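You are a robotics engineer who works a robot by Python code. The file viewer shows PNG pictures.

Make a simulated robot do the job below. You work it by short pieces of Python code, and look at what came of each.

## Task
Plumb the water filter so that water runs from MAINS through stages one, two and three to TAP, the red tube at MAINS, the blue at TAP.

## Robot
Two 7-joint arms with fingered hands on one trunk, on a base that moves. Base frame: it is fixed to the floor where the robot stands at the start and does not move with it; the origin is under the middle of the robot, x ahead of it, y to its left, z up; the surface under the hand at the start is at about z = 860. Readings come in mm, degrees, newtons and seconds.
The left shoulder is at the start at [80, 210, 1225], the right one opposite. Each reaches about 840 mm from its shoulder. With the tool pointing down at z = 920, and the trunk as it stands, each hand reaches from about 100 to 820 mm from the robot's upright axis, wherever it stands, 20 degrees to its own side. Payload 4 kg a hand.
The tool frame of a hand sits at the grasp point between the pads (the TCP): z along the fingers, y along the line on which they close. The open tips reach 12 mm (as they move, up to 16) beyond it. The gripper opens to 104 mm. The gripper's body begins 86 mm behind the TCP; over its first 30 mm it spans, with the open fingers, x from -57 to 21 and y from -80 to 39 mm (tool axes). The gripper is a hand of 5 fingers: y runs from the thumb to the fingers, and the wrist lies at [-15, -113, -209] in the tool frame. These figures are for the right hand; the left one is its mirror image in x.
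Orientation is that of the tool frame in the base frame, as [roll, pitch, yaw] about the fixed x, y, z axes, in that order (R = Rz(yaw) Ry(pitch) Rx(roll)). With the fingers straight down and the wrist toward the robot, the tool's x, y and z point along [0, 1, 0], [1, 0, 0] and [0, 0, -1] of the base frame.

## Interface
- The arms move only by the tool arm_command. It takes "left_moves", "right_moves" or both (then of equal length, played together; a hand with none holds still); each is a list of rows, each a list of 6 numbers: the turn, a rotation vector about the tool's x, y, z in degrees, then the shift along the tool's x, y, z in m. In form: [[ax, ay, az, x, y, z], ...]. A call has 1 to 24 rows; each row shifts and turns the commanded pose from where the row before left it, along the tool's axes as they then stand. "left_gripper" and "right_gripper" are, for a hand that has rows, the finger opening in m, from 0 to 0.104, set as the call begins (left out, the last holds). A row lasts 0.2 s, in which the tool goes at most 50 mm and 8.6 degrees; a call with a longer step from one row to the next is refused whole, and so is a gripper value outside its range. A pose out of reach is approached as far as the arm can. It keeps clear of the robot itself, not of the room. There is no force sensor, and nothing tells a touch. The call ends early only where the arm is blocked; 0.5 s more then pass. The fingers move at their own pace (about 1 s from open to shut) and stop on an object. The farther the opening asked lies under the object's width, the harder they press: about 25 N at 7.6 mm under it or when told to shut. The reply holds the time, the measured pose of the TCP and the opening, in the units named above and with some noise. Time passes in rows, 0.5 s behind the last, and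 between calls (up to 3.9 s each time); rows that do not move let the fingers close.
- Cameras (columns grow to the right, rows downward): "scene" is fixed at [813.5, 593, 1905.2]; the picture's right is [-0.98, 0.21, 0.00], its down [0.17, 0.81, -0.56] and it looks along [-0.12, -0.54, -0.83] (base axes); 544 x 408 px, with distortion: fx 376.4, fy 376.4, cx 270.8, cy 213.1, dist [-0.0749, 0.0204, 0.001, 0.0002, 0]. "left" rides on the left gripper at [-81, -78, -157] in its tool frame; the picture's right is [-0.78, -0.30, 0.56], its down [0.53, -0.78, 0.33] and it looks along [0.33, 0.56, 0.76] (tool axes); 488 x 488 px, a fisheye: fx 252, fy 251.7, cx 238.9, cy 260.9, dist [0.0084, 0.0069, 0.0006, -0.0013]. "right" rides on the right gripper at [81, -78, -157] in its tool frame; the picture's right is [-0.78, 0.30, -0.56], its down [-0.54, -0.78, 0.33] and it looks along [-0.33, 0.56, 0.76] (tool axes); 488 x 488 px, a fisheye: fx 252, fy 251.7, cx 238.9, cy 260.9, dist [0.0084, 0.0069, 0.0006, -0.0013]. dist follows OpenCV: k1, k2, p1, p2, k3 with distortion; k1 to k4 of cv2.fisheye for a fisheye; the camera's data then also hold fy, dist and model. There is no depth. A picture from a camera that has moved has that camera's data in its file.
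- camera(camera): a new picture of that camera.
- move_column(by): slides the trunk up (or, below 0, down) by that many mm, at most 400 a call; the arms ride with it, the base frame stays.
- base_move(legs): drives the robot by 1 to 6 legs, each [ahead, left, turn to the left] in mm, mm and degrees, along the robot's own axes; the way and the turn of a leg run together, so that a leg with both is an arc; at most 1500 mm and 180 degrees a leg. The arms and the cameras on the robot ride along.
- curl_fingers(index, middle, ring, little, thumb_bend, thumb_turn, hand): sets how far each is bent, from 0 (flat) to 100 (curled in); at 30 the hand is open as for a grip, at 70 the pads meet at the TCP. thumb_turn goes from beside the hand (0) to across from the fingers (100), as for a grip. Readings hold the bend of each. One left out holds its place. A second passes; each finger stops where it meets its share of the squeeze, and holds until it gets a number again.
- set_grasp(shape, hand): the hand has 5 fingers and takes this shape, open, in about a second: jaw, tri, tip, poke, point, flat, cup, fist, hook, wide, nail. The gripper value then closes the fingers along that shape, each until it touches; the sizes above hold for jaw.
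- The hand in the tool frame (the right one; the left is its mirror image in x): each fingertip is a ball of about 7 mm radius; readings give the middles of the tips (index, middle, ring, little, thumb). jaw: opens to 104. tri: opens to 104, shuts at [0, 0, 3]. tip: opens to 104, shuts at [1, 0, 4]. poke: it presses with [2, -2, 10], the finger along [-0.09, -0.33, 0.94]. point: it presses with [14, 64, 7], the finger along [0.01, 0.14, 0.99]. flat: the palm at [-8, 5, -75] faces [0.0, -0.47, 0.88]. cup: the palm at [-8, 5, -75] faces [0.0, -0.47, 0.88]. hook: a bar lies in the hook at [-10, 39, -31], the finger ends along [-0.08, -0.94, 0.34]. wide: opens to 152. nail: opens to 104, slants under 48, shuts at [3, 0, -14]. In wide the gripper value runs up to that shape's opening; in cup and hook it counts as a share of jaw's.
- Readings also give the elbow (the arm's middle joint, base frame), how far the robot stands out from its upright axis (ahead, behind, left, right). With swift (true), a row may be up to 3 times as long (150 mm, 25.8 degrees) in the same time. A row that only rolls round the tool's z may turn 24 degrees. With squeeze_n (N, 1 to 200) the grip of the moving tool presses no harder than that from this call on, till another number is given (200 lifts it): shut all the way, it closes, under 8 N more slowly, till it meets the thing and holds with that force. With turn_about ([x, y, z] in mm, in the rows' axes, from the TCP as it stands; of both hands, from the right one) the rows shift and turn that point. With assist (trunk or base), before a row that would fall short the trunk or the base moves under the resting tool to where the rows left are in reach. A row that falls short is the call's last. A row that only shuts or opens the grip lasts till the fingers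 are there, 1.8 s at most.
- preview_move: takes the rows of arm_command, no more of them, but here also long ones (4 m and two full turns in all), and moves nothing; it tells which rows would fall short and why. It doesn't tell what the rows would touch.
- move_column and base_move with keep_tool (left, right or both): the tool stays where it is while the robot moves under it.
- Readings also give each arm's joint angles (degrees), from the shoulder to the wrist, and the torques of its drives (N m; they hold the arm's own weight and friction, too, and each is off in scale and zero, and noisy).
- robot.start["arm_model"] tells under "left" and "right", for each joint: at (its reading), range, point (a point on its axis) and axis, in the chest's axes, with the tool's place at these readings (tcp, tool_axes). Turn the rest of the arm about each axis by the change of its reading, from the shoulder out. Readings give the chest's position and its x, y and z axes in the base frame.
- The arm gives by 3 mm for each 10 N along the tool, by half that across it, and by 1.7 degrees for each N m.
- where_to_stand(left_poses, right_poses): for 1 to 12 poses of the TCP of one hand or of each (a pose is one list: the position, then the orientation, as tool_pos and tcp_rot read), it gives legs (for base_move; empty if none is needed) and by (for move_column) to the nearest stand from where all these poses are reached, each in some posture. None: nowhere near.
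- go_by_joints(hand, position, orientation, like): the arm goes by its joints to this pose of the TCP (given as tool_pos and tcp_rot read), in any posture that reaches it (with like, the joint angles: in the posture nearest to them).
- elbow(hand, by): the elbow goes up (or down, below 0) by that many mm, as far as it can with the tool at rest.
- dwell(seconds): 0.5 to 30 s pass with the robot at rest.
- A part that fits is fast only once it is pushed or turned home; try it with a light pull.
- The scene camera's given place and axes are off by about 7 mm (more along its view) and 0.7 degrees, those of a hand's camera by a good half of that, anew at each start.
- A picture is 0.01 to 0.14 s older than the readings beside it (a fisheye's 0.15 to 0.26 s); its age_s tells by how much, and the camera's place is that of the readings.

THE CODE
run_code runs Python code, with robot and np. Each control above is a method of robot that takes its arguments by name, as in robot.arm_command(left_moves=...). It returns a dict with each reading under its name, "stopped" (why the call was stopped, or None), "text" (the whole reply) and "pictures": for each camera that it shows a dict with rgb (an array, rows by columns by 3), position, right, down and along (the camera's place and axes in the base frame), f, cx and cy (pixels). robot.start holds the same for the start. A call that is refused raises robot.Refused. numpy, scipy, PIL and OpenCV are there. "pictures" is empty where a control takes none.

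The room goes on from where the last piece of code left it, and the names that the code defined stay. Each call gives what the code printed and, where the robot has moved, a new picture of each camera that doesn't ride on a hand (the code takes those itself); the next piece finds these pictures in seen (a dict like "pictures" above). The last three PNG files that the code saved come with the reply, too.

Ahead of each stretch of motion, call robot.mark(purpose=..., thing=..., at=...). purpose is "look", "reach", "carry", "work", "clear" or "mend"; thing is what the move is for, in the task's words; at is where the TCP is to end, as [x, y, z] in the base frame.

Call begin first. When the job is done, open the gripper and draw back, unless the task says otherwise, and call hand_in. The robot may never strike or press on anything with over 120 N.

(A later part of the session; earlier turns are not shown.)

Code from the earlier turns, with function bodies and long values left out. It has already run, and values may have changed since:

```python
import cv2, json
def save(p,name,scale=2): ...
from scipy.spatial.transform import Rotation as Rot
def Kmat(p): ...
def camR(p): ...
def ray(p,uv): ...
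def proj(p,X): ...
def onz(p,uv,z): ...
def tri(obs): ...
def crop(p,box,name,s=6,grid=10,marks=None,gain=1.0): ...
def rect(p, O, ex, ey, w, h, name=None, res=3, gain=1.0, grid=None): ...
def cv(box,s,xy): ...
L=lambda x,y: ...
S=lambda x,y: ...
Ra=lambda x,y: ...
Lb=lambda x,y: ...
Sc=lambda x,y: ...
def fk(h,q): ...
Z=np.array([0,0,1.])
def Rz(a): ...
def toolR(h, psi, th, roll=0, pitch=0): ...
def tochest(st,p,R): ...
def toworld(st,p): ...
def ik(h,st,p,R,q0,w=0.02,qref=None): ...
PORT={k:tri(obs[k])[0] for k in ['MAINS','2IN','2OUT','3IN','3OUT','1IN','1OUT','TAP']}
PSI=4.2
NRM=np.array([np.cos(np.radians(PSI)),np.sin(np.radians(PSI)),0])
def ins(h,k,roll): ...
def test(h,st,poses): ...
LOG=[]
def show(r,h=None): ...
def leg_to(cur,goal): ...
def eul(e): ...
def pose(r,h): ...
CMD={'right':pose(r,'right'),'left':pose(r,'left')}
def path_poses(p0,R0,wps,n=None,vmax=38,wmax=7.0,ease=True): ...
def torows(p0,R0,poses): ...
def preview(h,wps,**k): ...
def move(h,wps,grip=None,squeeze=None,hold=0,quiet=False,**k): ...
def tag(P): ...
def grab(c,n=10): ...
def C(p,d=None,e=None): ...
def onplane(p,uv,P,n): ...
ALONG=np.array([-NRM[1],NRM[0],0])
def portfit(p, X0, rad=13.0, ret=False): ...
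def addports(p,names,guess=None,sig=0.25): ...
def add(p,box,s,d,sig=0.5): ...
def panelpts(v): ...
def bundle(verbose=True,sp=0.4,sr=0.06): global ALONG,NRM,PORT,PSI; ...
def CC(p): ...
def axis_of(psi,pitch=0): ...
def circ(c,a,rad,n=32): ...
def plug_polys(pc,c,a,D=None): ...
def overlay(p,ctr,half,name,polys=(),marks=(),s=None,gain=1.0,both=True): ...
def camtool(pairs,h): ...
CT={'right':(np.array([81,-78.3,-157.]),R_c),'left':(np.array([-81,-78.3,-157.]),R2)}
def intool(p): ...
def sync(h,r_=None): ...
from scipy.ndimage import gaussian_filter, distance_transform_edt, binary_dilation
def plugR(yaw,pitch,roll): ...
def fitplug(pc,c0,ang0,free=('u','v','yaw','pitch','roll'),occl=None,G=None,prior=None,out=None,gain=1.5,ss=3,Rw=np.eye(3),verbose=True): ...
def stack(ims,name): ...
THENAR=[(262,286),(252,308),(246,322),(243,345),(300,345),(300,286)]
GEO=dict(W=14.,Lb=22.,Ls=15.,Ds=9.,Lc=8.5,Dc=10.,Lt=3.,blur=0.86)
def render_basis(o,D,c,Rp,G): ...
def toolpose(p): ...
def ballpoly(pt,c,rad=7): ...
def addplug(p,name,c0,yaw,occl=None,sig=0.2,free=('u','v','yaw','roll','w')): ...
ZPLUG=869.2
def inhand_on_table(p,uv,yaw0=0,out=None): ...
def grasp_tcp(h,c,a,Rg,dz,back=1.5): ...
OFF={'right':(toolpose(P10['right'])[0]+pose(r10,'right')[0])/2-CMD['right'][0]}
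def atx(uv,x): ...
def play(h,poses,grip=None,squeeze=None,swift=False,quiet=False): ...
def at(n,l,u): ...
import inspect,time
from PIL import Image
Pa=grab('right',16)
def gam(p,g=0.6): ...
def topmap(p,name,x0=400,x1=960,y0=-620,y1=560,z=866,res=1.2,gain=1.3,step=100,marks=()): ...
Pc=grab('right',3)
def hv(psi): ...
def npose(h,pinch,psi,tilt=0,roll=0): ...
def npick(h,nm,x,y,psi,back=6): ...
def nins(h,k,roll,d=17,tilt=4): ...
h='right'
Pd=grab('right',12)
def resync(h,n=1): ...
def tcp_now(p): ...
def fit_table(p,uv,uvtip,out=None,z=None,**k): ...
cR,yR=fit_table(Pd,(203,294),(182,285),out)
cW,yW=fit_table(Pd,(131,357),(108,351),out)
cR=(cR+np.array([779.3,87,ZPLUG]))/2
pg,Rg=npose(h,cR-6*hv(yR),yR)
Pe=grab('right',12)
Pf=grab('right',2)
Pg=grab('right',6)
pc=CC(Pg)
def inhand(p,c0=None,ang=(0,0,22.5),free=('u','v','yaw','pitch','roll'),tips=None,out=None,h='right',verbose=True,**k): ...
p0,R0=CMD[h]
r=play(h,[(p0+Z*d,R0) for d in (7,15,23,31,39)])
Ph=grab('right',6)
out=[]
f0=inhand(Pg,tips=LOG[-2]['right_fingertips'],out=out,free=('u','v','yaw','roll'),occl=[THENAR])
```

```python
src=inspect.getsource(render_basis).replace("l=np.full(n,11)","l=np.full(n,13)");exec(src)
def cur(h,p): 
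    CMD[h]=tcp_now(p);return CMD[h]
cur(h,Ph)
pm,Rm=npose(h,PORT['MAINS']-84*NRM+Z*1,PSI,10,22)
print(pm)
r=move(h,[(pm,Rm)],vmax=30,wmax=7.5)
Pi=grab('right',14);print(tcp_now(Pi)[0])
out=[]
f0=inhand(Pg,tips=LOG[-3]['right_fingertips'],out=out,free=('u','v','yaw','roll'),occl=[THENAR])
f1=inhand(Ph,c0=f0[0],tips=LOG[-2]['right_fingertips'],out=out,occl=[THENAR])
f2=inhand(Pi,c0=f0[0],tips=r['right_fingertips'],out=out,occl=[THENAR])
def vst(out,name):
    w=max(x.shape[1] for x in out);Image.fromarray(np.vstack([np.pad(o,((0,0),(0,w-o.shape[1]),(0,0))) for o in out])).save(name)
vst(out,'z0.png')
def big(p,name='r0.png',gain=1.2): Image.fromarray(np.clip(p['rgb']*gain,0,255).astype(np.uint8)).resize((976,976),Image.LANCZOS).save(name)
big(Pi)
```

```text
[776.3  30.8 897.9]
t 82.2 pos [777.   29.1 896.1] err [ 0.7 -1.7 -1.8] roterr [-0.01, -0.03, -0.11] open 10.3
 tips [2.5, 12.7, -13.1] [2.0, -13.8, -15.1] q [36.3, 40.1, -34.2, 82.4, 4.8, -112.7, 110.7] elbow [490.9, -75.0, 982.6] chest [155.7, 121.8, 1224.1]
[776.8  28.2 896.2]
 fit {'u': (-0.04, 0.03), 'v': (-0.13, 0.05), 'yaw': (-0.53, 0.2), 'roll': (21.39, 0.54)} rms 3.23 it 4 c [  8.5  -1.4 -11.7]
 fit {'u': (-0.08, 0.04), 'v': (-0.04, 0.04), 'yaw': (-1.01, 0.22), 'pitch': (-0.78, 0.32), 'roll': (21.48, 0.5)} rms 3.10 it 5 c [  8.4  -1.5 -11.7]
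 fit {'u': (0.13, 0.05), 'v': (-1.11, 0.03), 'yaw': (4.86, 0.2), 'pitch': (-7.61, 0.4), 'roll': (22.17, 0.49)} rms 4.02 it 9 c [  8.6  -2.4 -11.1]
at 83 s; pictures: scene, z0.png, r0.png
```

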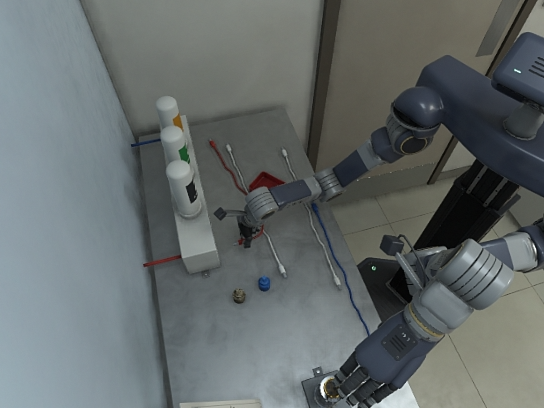

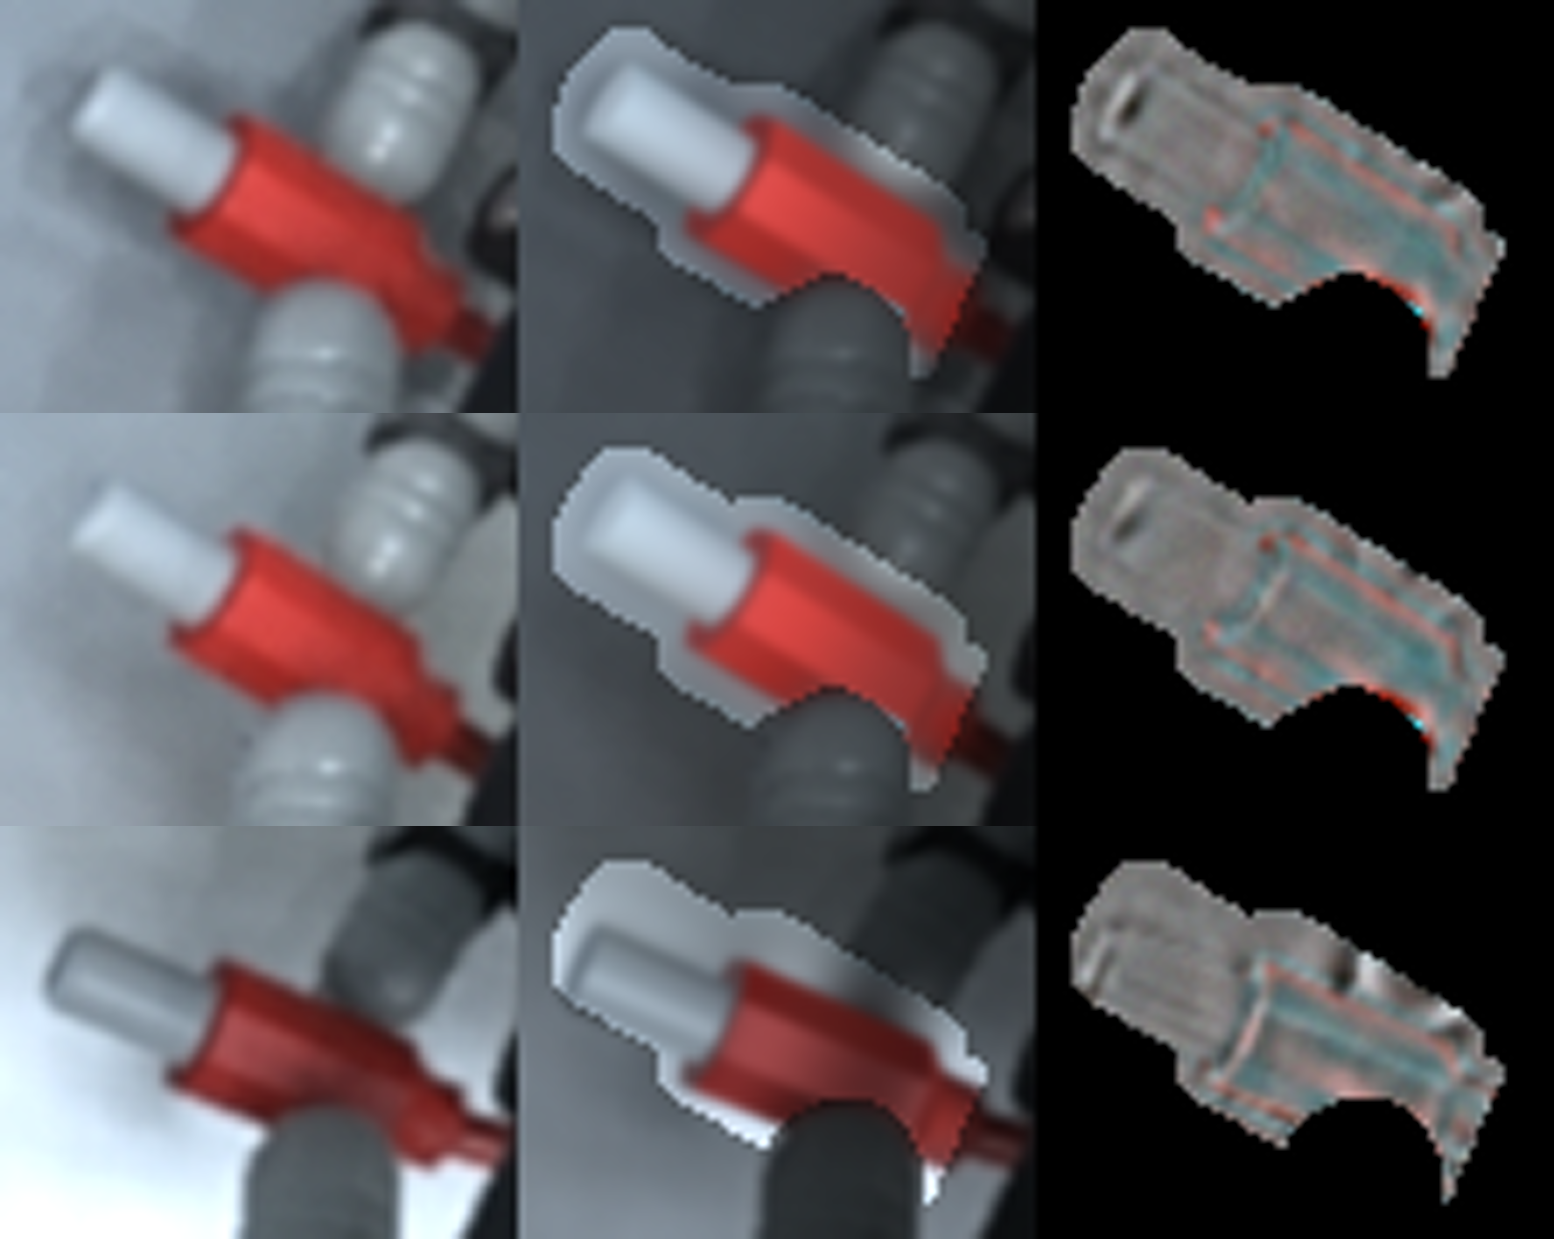

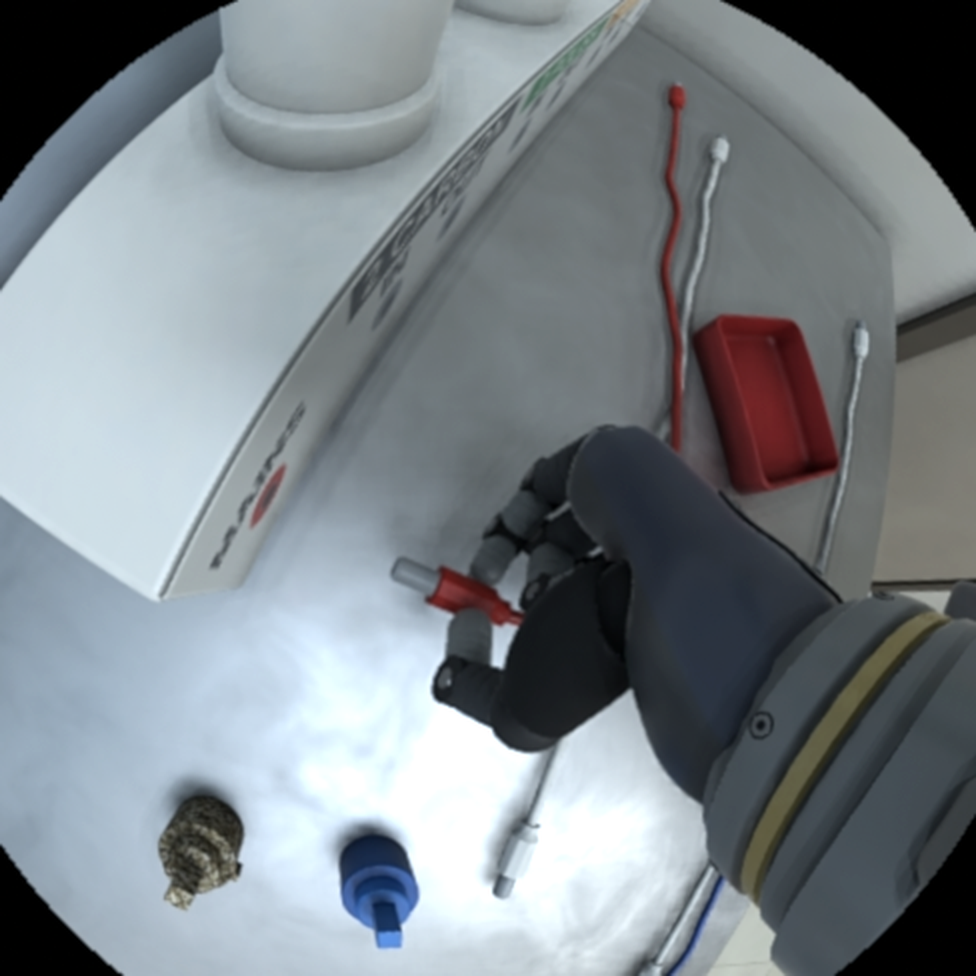

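```python
Pj=grab('right',14)
out=[]
oc2=[THENAR,ballpoly(intool(Pj),np.array(r['right_fingertips'][0]),7.5)]
def inhand2(p,f,tips,out,h='right',**k):
    pt=intool(p);oc=[THENAR if h=='right' else [(2*238.9-x,y) for x,y in THENAR]]
    # the part of the index pad that lies beside the plug
    ib=ballpoly(pt,np.array(tips[0])+[0,2.0,0],7.6);oc.append(ib)
    return inhand(p,c0=f[0],ang=(f[2]['yaw'],f[2]['pitch'],f[2]['roll']),tips=tips,out=out,h=h,occl=oc,**k)
f2=inhand2(Pi,f2,r['right_fingertips'],out)
f3=inhand2(Pj,f2,r['right_fingertips'],out)
vst(out,'z0.png')
```

```text
fit {'u': (-0.19, 0.04), 'v': (0.0, 0.03), 'yaw': (4.84, 0.18), 'pitch': (-7.51, 0.35), 'roll': (21.61, 0.47)} rms 3.15 it 6 c [  8.4  -2.4 -11.2]
 fit {'u': (0.38, 0.04), 'v': (-0.75, 0.03), 'yaw': (5.55, 0.19), 'pitch': (-16.22, 0.39), 'roll': (19.1, 0.5)} rms 3.30 it 9 c [  8.7  -3.  -10.7]
at 87 s; pictures: z0.png
```

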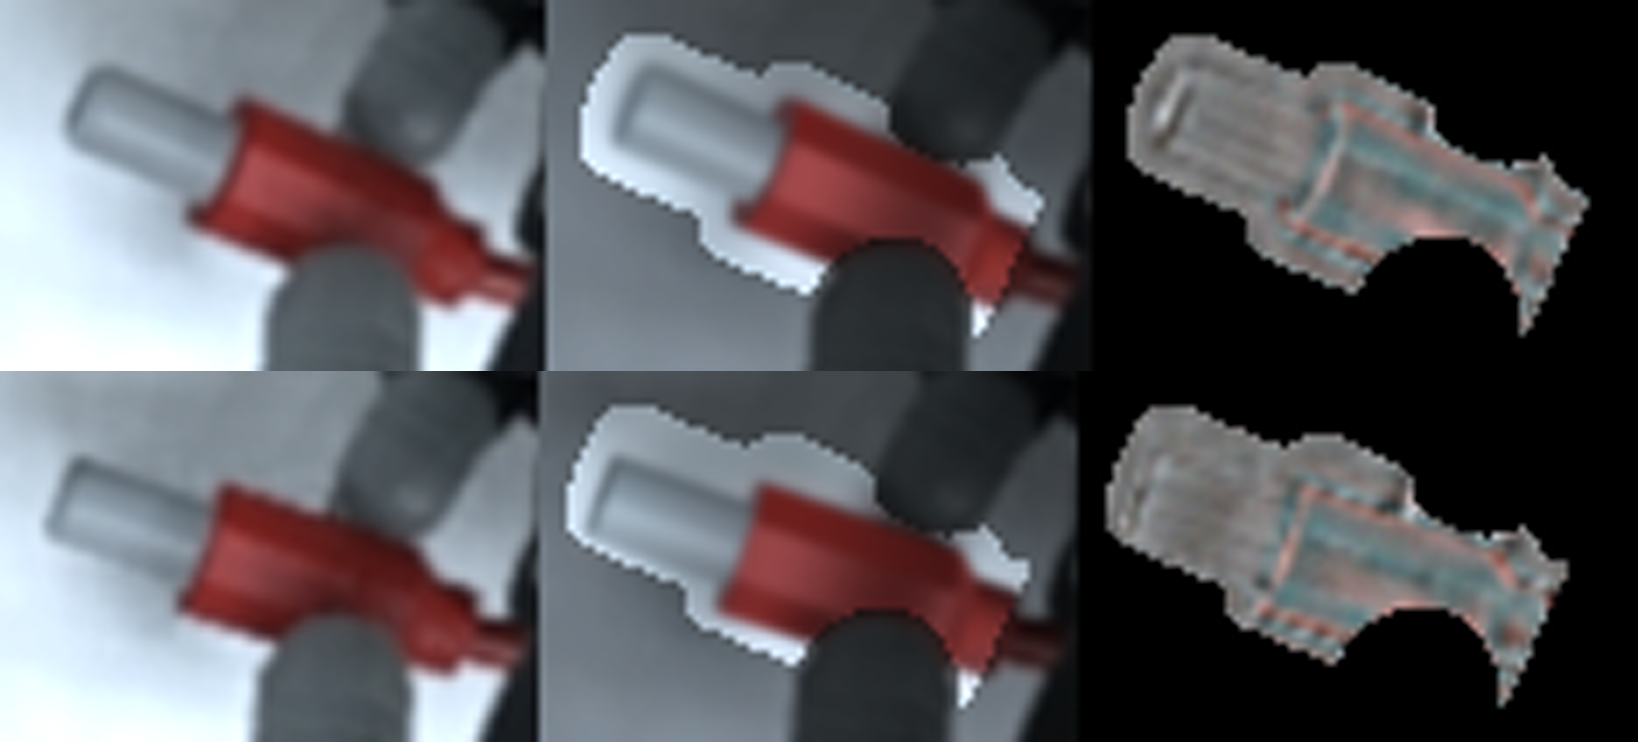

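```python
def aim(h,f,tipw,roll,psi=None,extra=0):
    c,Rp,s=f;e1=Rp[:,0];sg=1 if h=='right' else -1
    y=np.array([0,1.,0]);e2=y-(y@e1)*e1;e2/=np.linalg.norm(e2)
    Rn=np.c_[sg*e1,e2,np.cross(sg*e1,e2)]
    R=toolR(h,PSI if psi is None else psi,extra,roll)@Rn.T
    return np.array(tipw)-R@(c+26*e1),R
def plugw(p,f):
    t,R=tcp_now(p);return t+R@(f[0]+26*f[1][:,0]),R@f[1][:,0]
def rel(p,f,k):
    tip,a=plugw(p,f);Bm=np.array([NRM,ALONG,Z]);d=Bm@(tip-PORT[k]);a=Bm@a
    print('  tip rel port (in,left,up)',d.round(2).tolist(),'yaw %.1f pitch %.1f'%(np.degrees(np.arctan2(a[1],a[0])),np.degrees(np.arcsin(a[2]))));return d,a
def pivot(f,dp,h='right',piv=None):
    c,Rp,s=f;s=dict(s);s['pitch']+=dp;sg=1 if h=='right' else -1
    Rw=np.array([[sg,0,0],[0,-sg,0],[0,0,-1.]]);Rn=Rw@plugR(s['yaw'],s['pitch'],s['roll'])
    return c-6*Rp[:,0]+6*Rn[:,0],Rn,s
t0=time.time();out=[]
Pk=grab('right',2);tips=r['right_fingertips']
f4=inhand2(Pk,pivot(f3,-6),tips,out);print(time.time()-t0)
cur(h,Pk)
pa,Ra=aim(h,f4,PORT['MAINS']-12*NRM,3)
print(pa,np.degrees(np.arcsin(Ra[2,0])))
if -35<f4[2]['pitch']<-8 and abs(f4[2]['yaw'])<15:
    r=move(h,[(pa,Ra)],vmax=20,wmax=7.5)
    Pl=grab('right',4)
    f5=inhand2(Pl,f4,r['right_fingertips'],out);rel(Pl,f5,'MAINS')
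    big(Pl)
vst(out,'z0.png')
```

```text
fit {'u': (0.0, 0.04), 'v': (0.2, 0.03), 'yaw': (5.29, 0.16), 'pitch': (-16.99, 0.3), 'roll': (19.45, 0.58)} rms 3.48 it 9 c [  8.5  -2.8 -10.2]
5.646169662475586
[816.7  28.1 898.7] 16.77449511421943
t 87.9 pos [817.2  30.  898.5] err [ 0.5  1.9 -0.2] roterr [-0.22, -0.22, -0.18] open 10.4
 tips [2.5, 12.7, -13.1] [2.0, -13.8, -15.1] q [27.4, 46.2, -41.1, 69.2, -9.7, -111.8, 122.1] elbow [521.0, -51.8, 1006.3] chest [155.8, 122.1, 1224.1]
 fit {'u': (0.01, 0.06), 'v': (-0.05, 0.04), 'yaw': (4.22, 0.17), 'pitch': (-17.45, 0.28), 'roll': (19.0, 0.65)} rms 3.14 it 9 c [  8.5  -2.9 -10.2]
  tip rel port (in,left,up) [-12.77, -0.13, 0.74] yaw -1.2 pitch -0.3
at 88 s; pictures: scene, r0.png, z0.png
```

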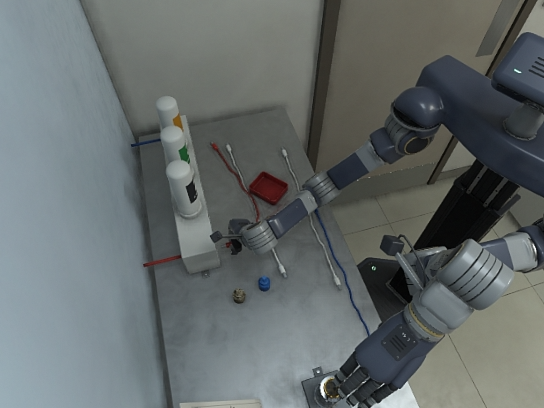

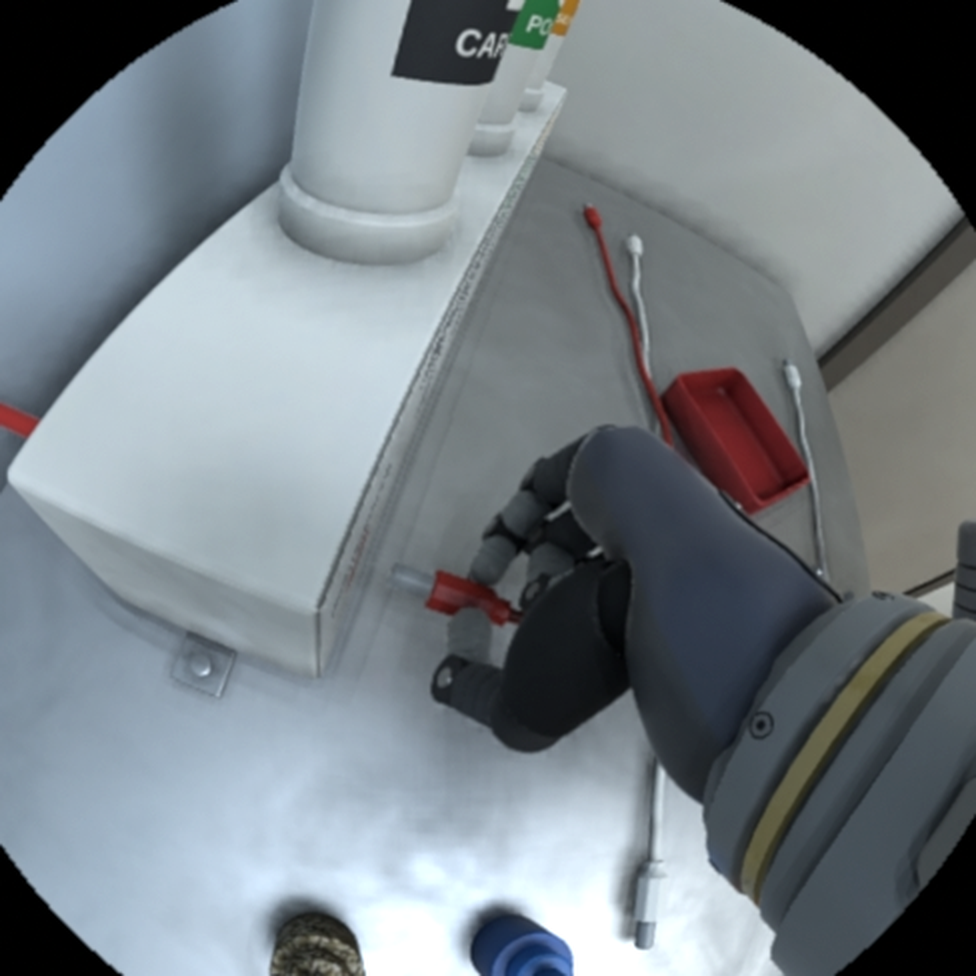

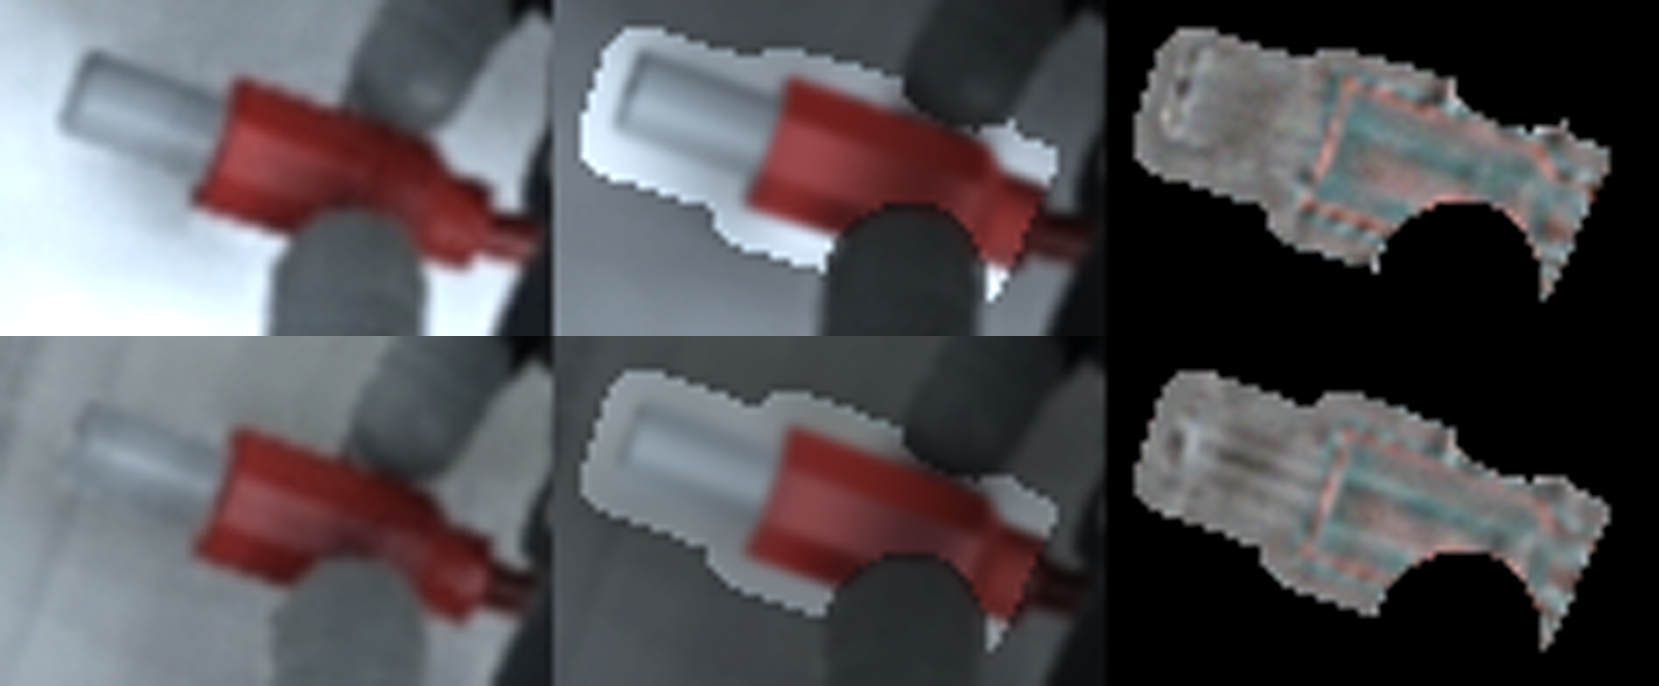

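```python
pt=intool(Pl)
def balls(pt,tips): return [ballpoly(pt,np.array(tips[0]),6.9),ballpoly(pt,np.array(tips[4]),7.4)]
tp_=[[2.8,12.4,-13.3],0,0,0,[2.0,-14.3,-14.8]]
ims=[]
for p,f in [(Ph,f1),(Pi,f2),(Pj,f3),(Pl,f5)]:
    overlay(gam(p,0.7),(236,298),34,'t.png',polys=balls(pt,tp_)+plug_polys(pt,f[0],f[1][:,0])[:1],s=11,gain=1.2,both=False);ims.append(np.asarray(Image.open('t.png')))
Image.fromarray(np.vstack([np.hstack(ims[:2]),np.hstack(ims[2:])])).save('z0.png')
print(onplane(intool(Pe),(221.5,318),np.array([0,0,-5.7]),Z))
for f in (f0,f1,f2,f3,f4,f5):
    c,Rp,s=f;o=pt['position']
    # slide along the ray until the axis passes through the mid-plane y=-1.4 at x=2.6
    best=min(np.arange(-6,6,.05),key=lambda w:abs((lambda cc:(cc+Rp[:,0]*(2.6-cc[0])/Rp[0,0])[1]+1.4)(c+w*(c-o)/np.linalg.norm(c-o))))
    cc=c+best*(c-o)/np.linalg.norm(c-o);print(round(best,2),cc,(cc+Rp[:,0]*(2.6-cc[0])/Rp[0,0]).round(2).tolist())
```

```text
[  6.4 -17.6  -5.7]
0.15 [  8.4  -1.4 -11.5] [2.6, -1.41, -11.53]
0.4 [  8.2  -1.3 -11.3] [2.6, -1.39, -11.41]
1.25 [  7.9  -1.9 -10.1] [2.6, -1.4, -10.85]
2.75 [ 7.6 -1.9 -8.5] [2.6, -1.4, -9.92]
2.3 [ 7.6 -1.9 -8.3] [2.6, -1.4, -9.84]
2.65 [ 7.5 -1.8 -8. ] [2.6, -1.41, -9.53]
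at 88 s; pictures: t.png, z0.png
```

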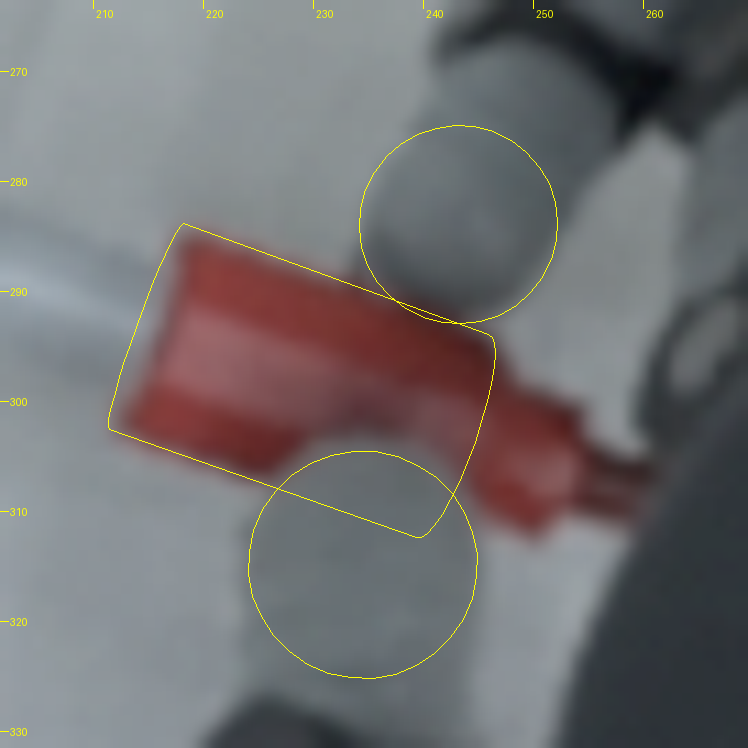

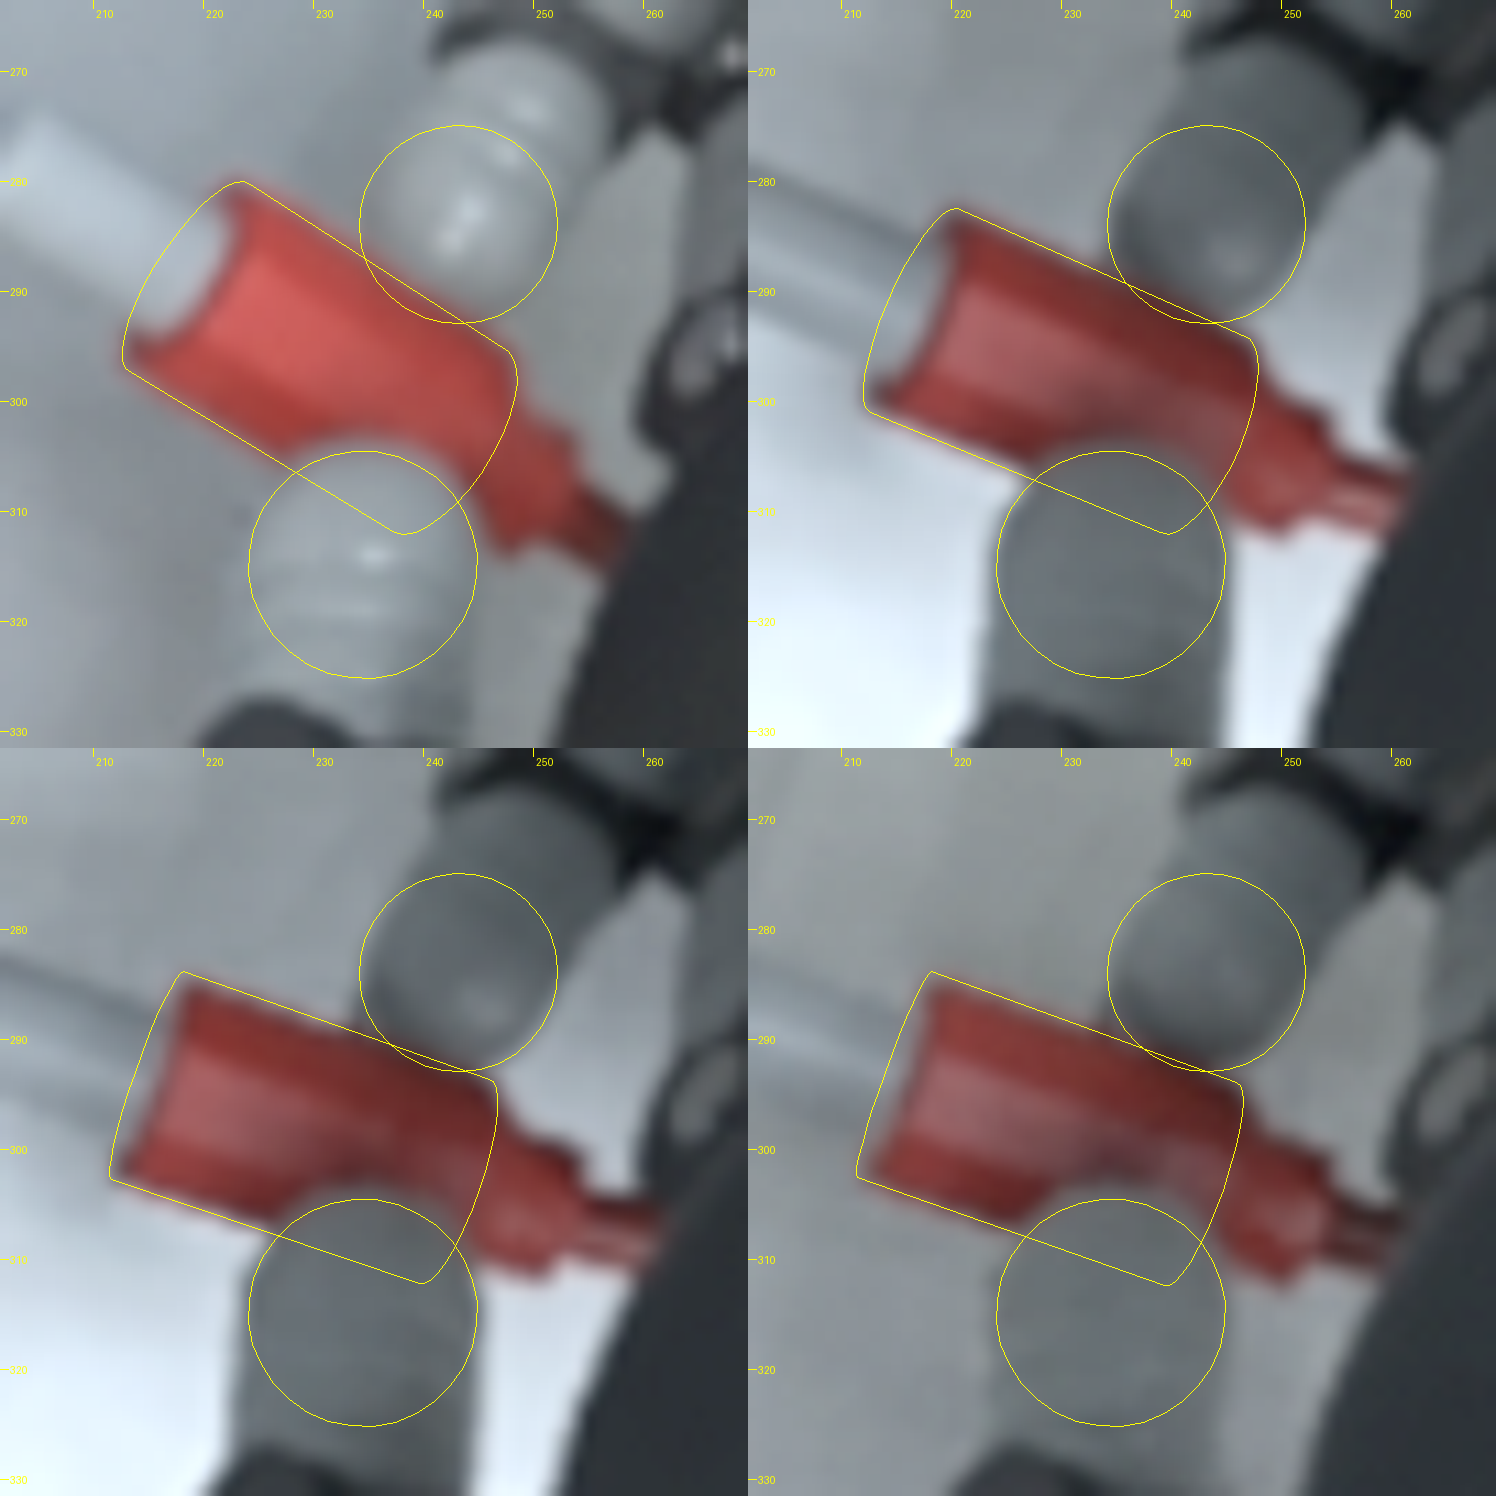

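```python
def ringfit(p,k,pc=None,out=None,blur=0.9,ss=3,half=13.0):
    """image shift of port k against the model; returns measured pixel of the port's middle"""
    pc=pc or C(p);X=PORT[k];u0=proj(pc,X)
    cr_=proj(pc,circ(X,NRM,half+2));x0,y0=np.floor(cr_.min(0)).astype(int)-4;x1,y1=np.ceil(cr_.max(0)).astype(int)+5
    x0=max(x0,0);y0=max(y0,0);x1=min(x1,488);y1=min(y1,488);w,hh=x1-x0,y1-y0
    I=p['rgb'][y0:y1,x0:x1].astype(float);m=np.zeros((hh,w),np.uint8);cv2.fillPoly(m,[np.round(proj(pc,circ(X,NRM,half))-[x0,y0]).astype(np.int32)],1)
    M=distance_transform_edt(m==0)<=2.0
    gx=x0+(np.arange(w*ss)+.5)/ss-.5;gy=y0+(np.arange(hh*ss)+.5)/ss-.5;G=np.stack(np.meshgrid(gx,gy),-1).reshape(-1,2);YY,XX=np.mgrid[0:hh,0:w]
    def model(s,full=False):
        D=ray(pc,G-s);t=((X-pc['position'])@NRM)/(D@NRM);rr=np.linalg.norm(pc['position']+D*t[:,None]-X,axis=1).reshape(hh*ss,w*ss)
        Bs=[cv2.GaussianBlur((rr<r_).astype(np.float32),(0,0),blur*ss)[ss//2::ss,ss//2::ss] for r_ in (12,5.4)]+[np.ones((hh,w)),XX/w,YY/hh]
        A=np.array(Bs);Am=A[:,M].T;co=np.linalg.lstsq(Am,I[M],rcond=None)[0]
        return np.tensordot(A,co,(0,0)) if full else (Am@co-I[M]).ravel()
    best=min([np.array([a,b]) for a in (-2.,0,2) for b in (-2.,0,2)],key=lambda s:(model(s)**2).sum())
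    s=best
    for it in range(8):
        r0=model(s);J=np.array([(model(s+.25*e)-model(s-.25*e))/.5 for e in np.eye(2)]).T;s=s-np.clip(np.linalg.lstsq(J,r0,rcond=None)[0],-1,1)
    if out is not None: out.append(cv2.resize(np.clip(np.hstack([I,np.where(M[...,None],model(s,True),I*.5)])*1.4,0,255).astype(np.uint8),None,fx=8,fy=8,interpolation=cv2.INTER_CUBIC))
    # the offset of the measured ray from the model port, in panel axes
    d=ray(pc,u0+s).ravel();o=pc['position'];q=o+d*((X-o)@d)-X
    print(' ring',k,'px',s.round(2).tolist(),'mm (in,left,up)',(np.array([NRM,ALONG,Z])@q).round(2).tolist(),'view',(np.array([NRM,ALONG,Z])@d).round(2).tolist())
    return u0+s
out=[]
for p in (Pa,Pc,Pi,Pj,Pl): ringfit(p,'MAINS',out=out)
ringfit(Pj,'2IN',out=out)
vst(out,'z0.png')
```

```text
ring MAINS px [1.27, 1.49] mm (in,left,up) [-1.12, 0.08, -0.89] view [0.62, -0.08, -0.78]
 ring MAINS px [0.59, 0.21] mm (in,left,up) [-0.15, -0.7, 0.14] view [0.84, -0.27, -0.48]
 ring MAINS px [-1.26, -1.34] mm (in,left,up) [1.21, -0.38, 0.26] view [0.19, -0.07, -0.98]
 ring MAINS px [-1.15, -1.45] mm (in,left,up) [1.19, -0.48, 0.26] view [0.19, -0.07, -0.98]
 ring MAINS px [-0.87, -1.36] mm (in,left,up) [0.93, -0.65, 0.31] view [0.05, -0.37, -0.93]
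 ring 2IN px [-0.95, -1.15] mm (in,left,up) [1.1, -0.31, 0.38] view [0.16, -0.48, -0.86]
at 88 s; pictures: none, as the robot has not moved
```

```python
def slide(f,w,h='right'):
    c,Rp,s=f;o=intool({'cam':h})['position'];return c+w*(c-o)/np.linalg.norm(c-o),Rp,s
out=[]
Pm=grab('right',3);tips=r['right_fingertips']
f6=inhand2(Pm,slide(f5,2.0),tips,out);rel(Pm,f6,'MAINS')
cur(h,Pm)
PM=PORT['MAINS']+1.0*NRM-0.6*ALONG+0.2*Z
if abs(f6[2]['pitch']-f5[2]['pitch'])<5:
    robot.mark(purpose='work',thing='red tube: push the plug into MAINS',at=(aim(h,f6,PM+15*NRM,3)[0]).round().tolist())
    r=play(h,[aim(h,f6,PM+d*NRM,3) for d in (-9,-5,-2,0,2,4)])
    Pn=grab('right',4)
    f7=inhand2(Pn,f6,r['right_fingertips'],out);rel(Pn,f7,'MAINS')
    overlay(gam(Pn,.8),(226,296),50,'z1.png',polys=plug_polys(pt,f6[0],f6[1][:,0]),gain=1.2)
vst(out,'z2.png')
```

```text
fit {'u': (-0.1, 0.06), 'v': (0.0, 0.04), 'yaw': (4.29, 0.17), 'pitch': (-17.71, 0.26), 'roll': (18.71, 0.66)} rms 3.04 it 9 c [ 7.6 -2.  -8.6]
  tip rel port (in,left,up) [-13.18, -0.83, -1.2] yaw -1.1 pitch -0.5
t 89.7 pos [835.5  31.3 899.1] err [ 1.3  1.9 -1.6] roterr [-0.23, 0.12, 0.08] open 10.5
 tips [2.5, 12.7, -13.1] [2.0, -13.8, -15.1] q [27.0, 49.1, -41.9, 64.7, -7.7, -108.9, 122.1] tq [-1.11, 14.11, 1.61, 4.61, -0.99, 0.57, -0.01]
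 fit {'u': (-0.35, 0.1), 'v': (-0.18, 0.06), 'yaw': (5.01, 0.45), 'pitch': (-18.5, 0.95), 'roll': (20.72, 0.9)} rms 7.20 it 9 c [ 7.3 -2.2 -8.7]
  tip rel port (in,left,up) [4.87, -0.15, 0.01] yaw 0.7 pitch -0.9
at 90 s; pictures: scene, z1.png, z2.png
```

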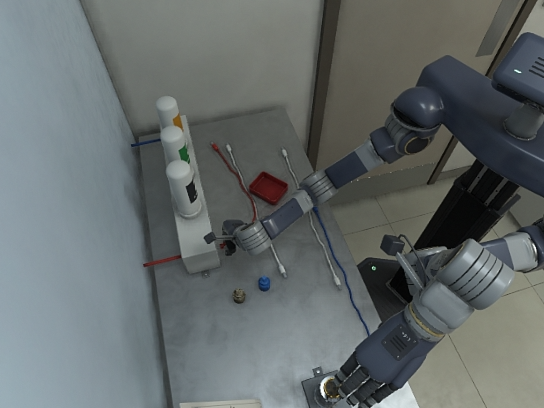

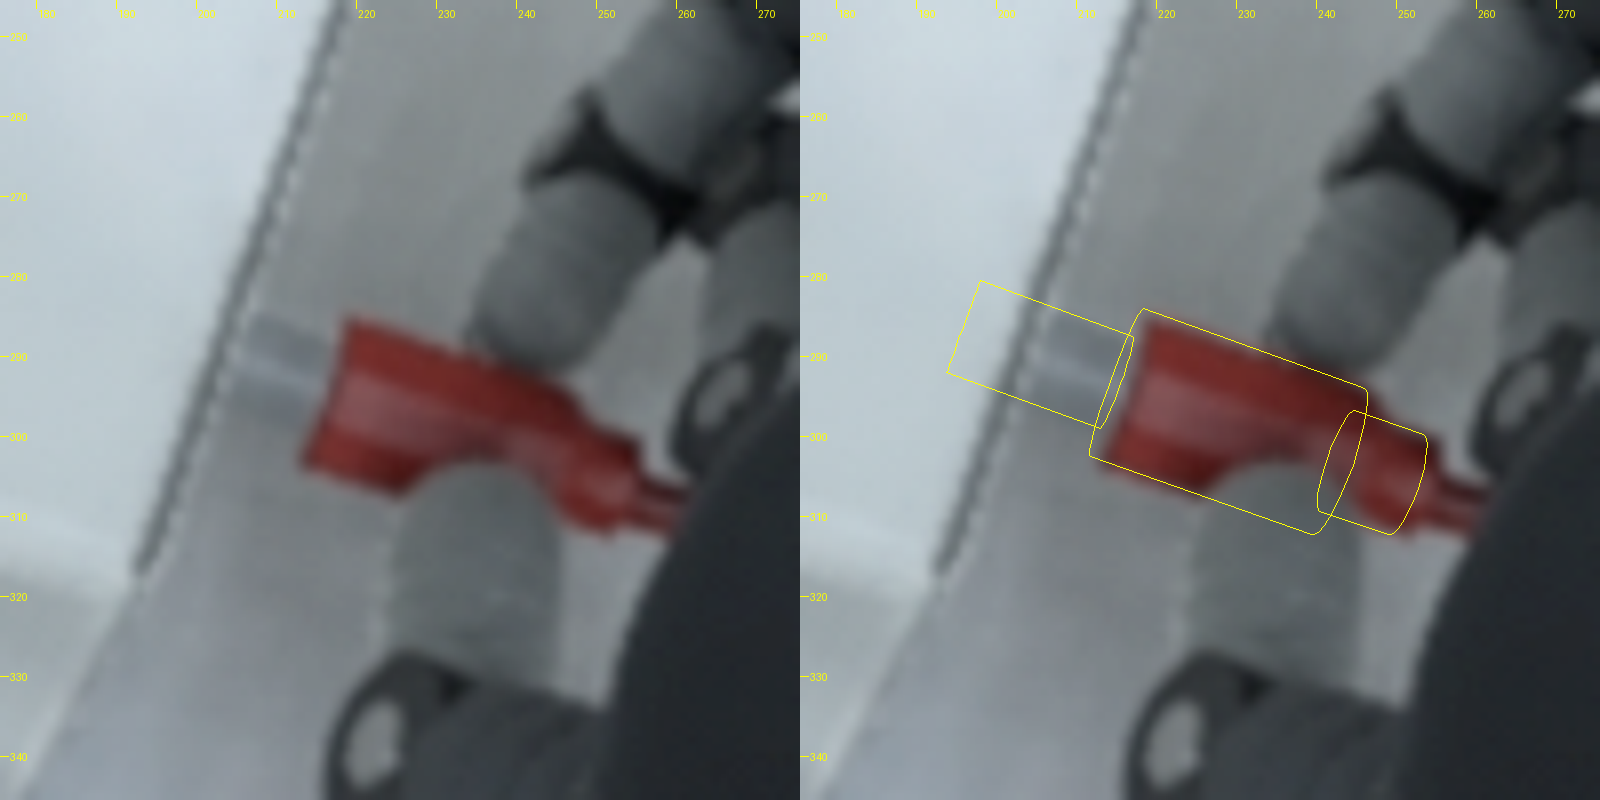

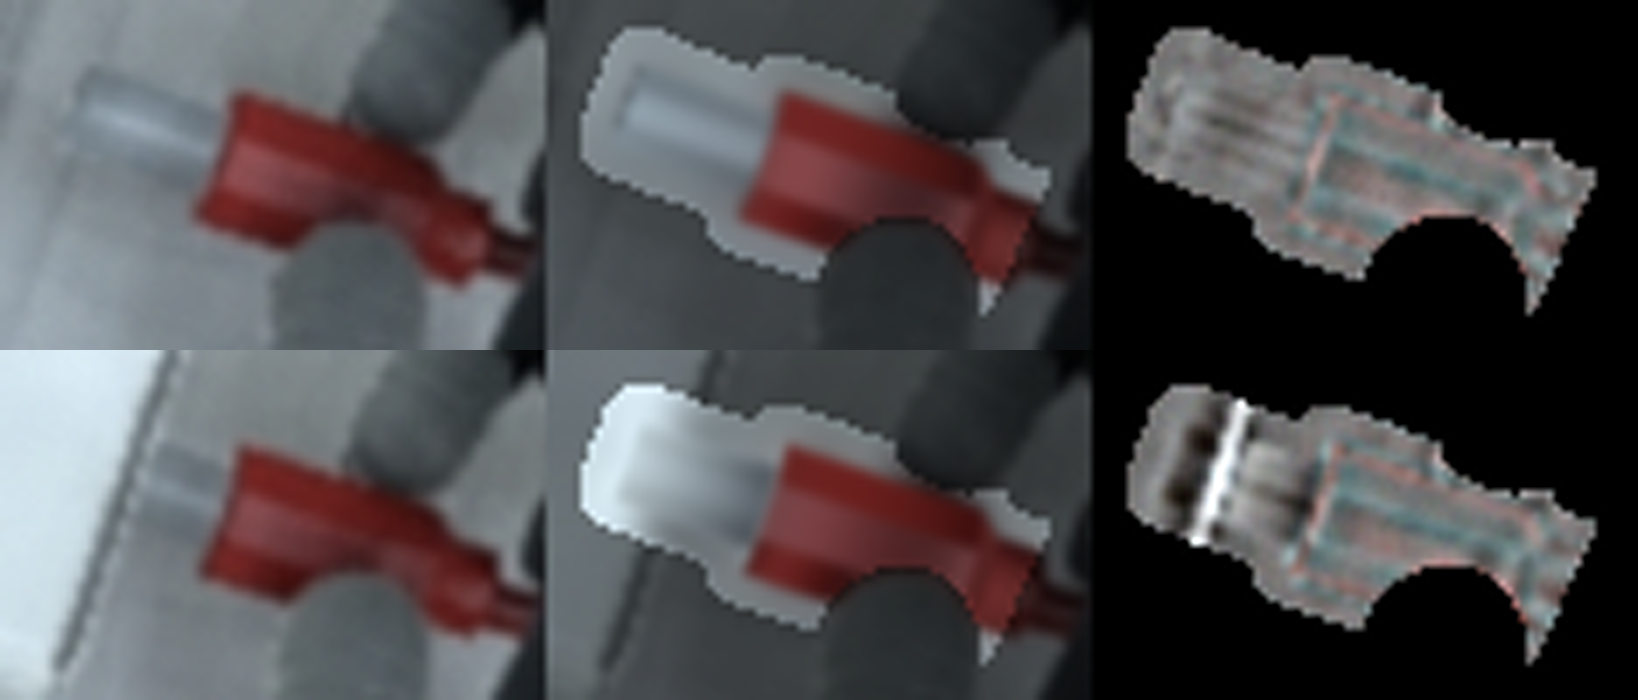

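```python
p0,R0=CMD[h]
r=play(h,[(p0+d*NRM,R0) for d in (2.5,5,7.5,10,12)])
Po=grab('right',4)
def boxocc(p,h='right'):
    # the box top, as an occluder
    X=PORT['MAINS']+Z*59+NRM*0.3
    return proj(C(p),np.array([X+ALONG*s for s in np.linspace(200,-700,60)]+[X+NRM*90+ALONG*s for s in np.linspace(-700,200,60)]))
overlay(gam(Po,.8),(226,296),50,'z1.png',polys=plug_polys(pt,f6[0],f6[1][:,0]),gain=1.2)
rel(Po,f6,'MAINS')
Sx=grab('scene',10);crop(Sx,(195,220,265,275),'z3.png',s=14,gain=1.3,marks=[proj(CC(Sx),PM-d*NRM) for d in (0,22,30)])
```

```text
t 91.2 pos [846.7  31.4 900.9] err [0.5 1.1 0.2] roterr [-0.23, 0.12, 0.08] open 10.6
 tips [2.5, 12.7, -13.1] [2.0, -13.8, -15.1] q [25.9, 50.9, -41.2, 61.1, -7.3, -107.1, 122.1] tq [-0.19, 14.69, 1.58, 4.74, -1.15, 0.78, -0.02]
  tip rel port (in,left,up) [16.29, 1.77, -1.11] yaw 0.0 pitch -0.1
at 91 s; pictures: scene, z1.png, z3.png
```

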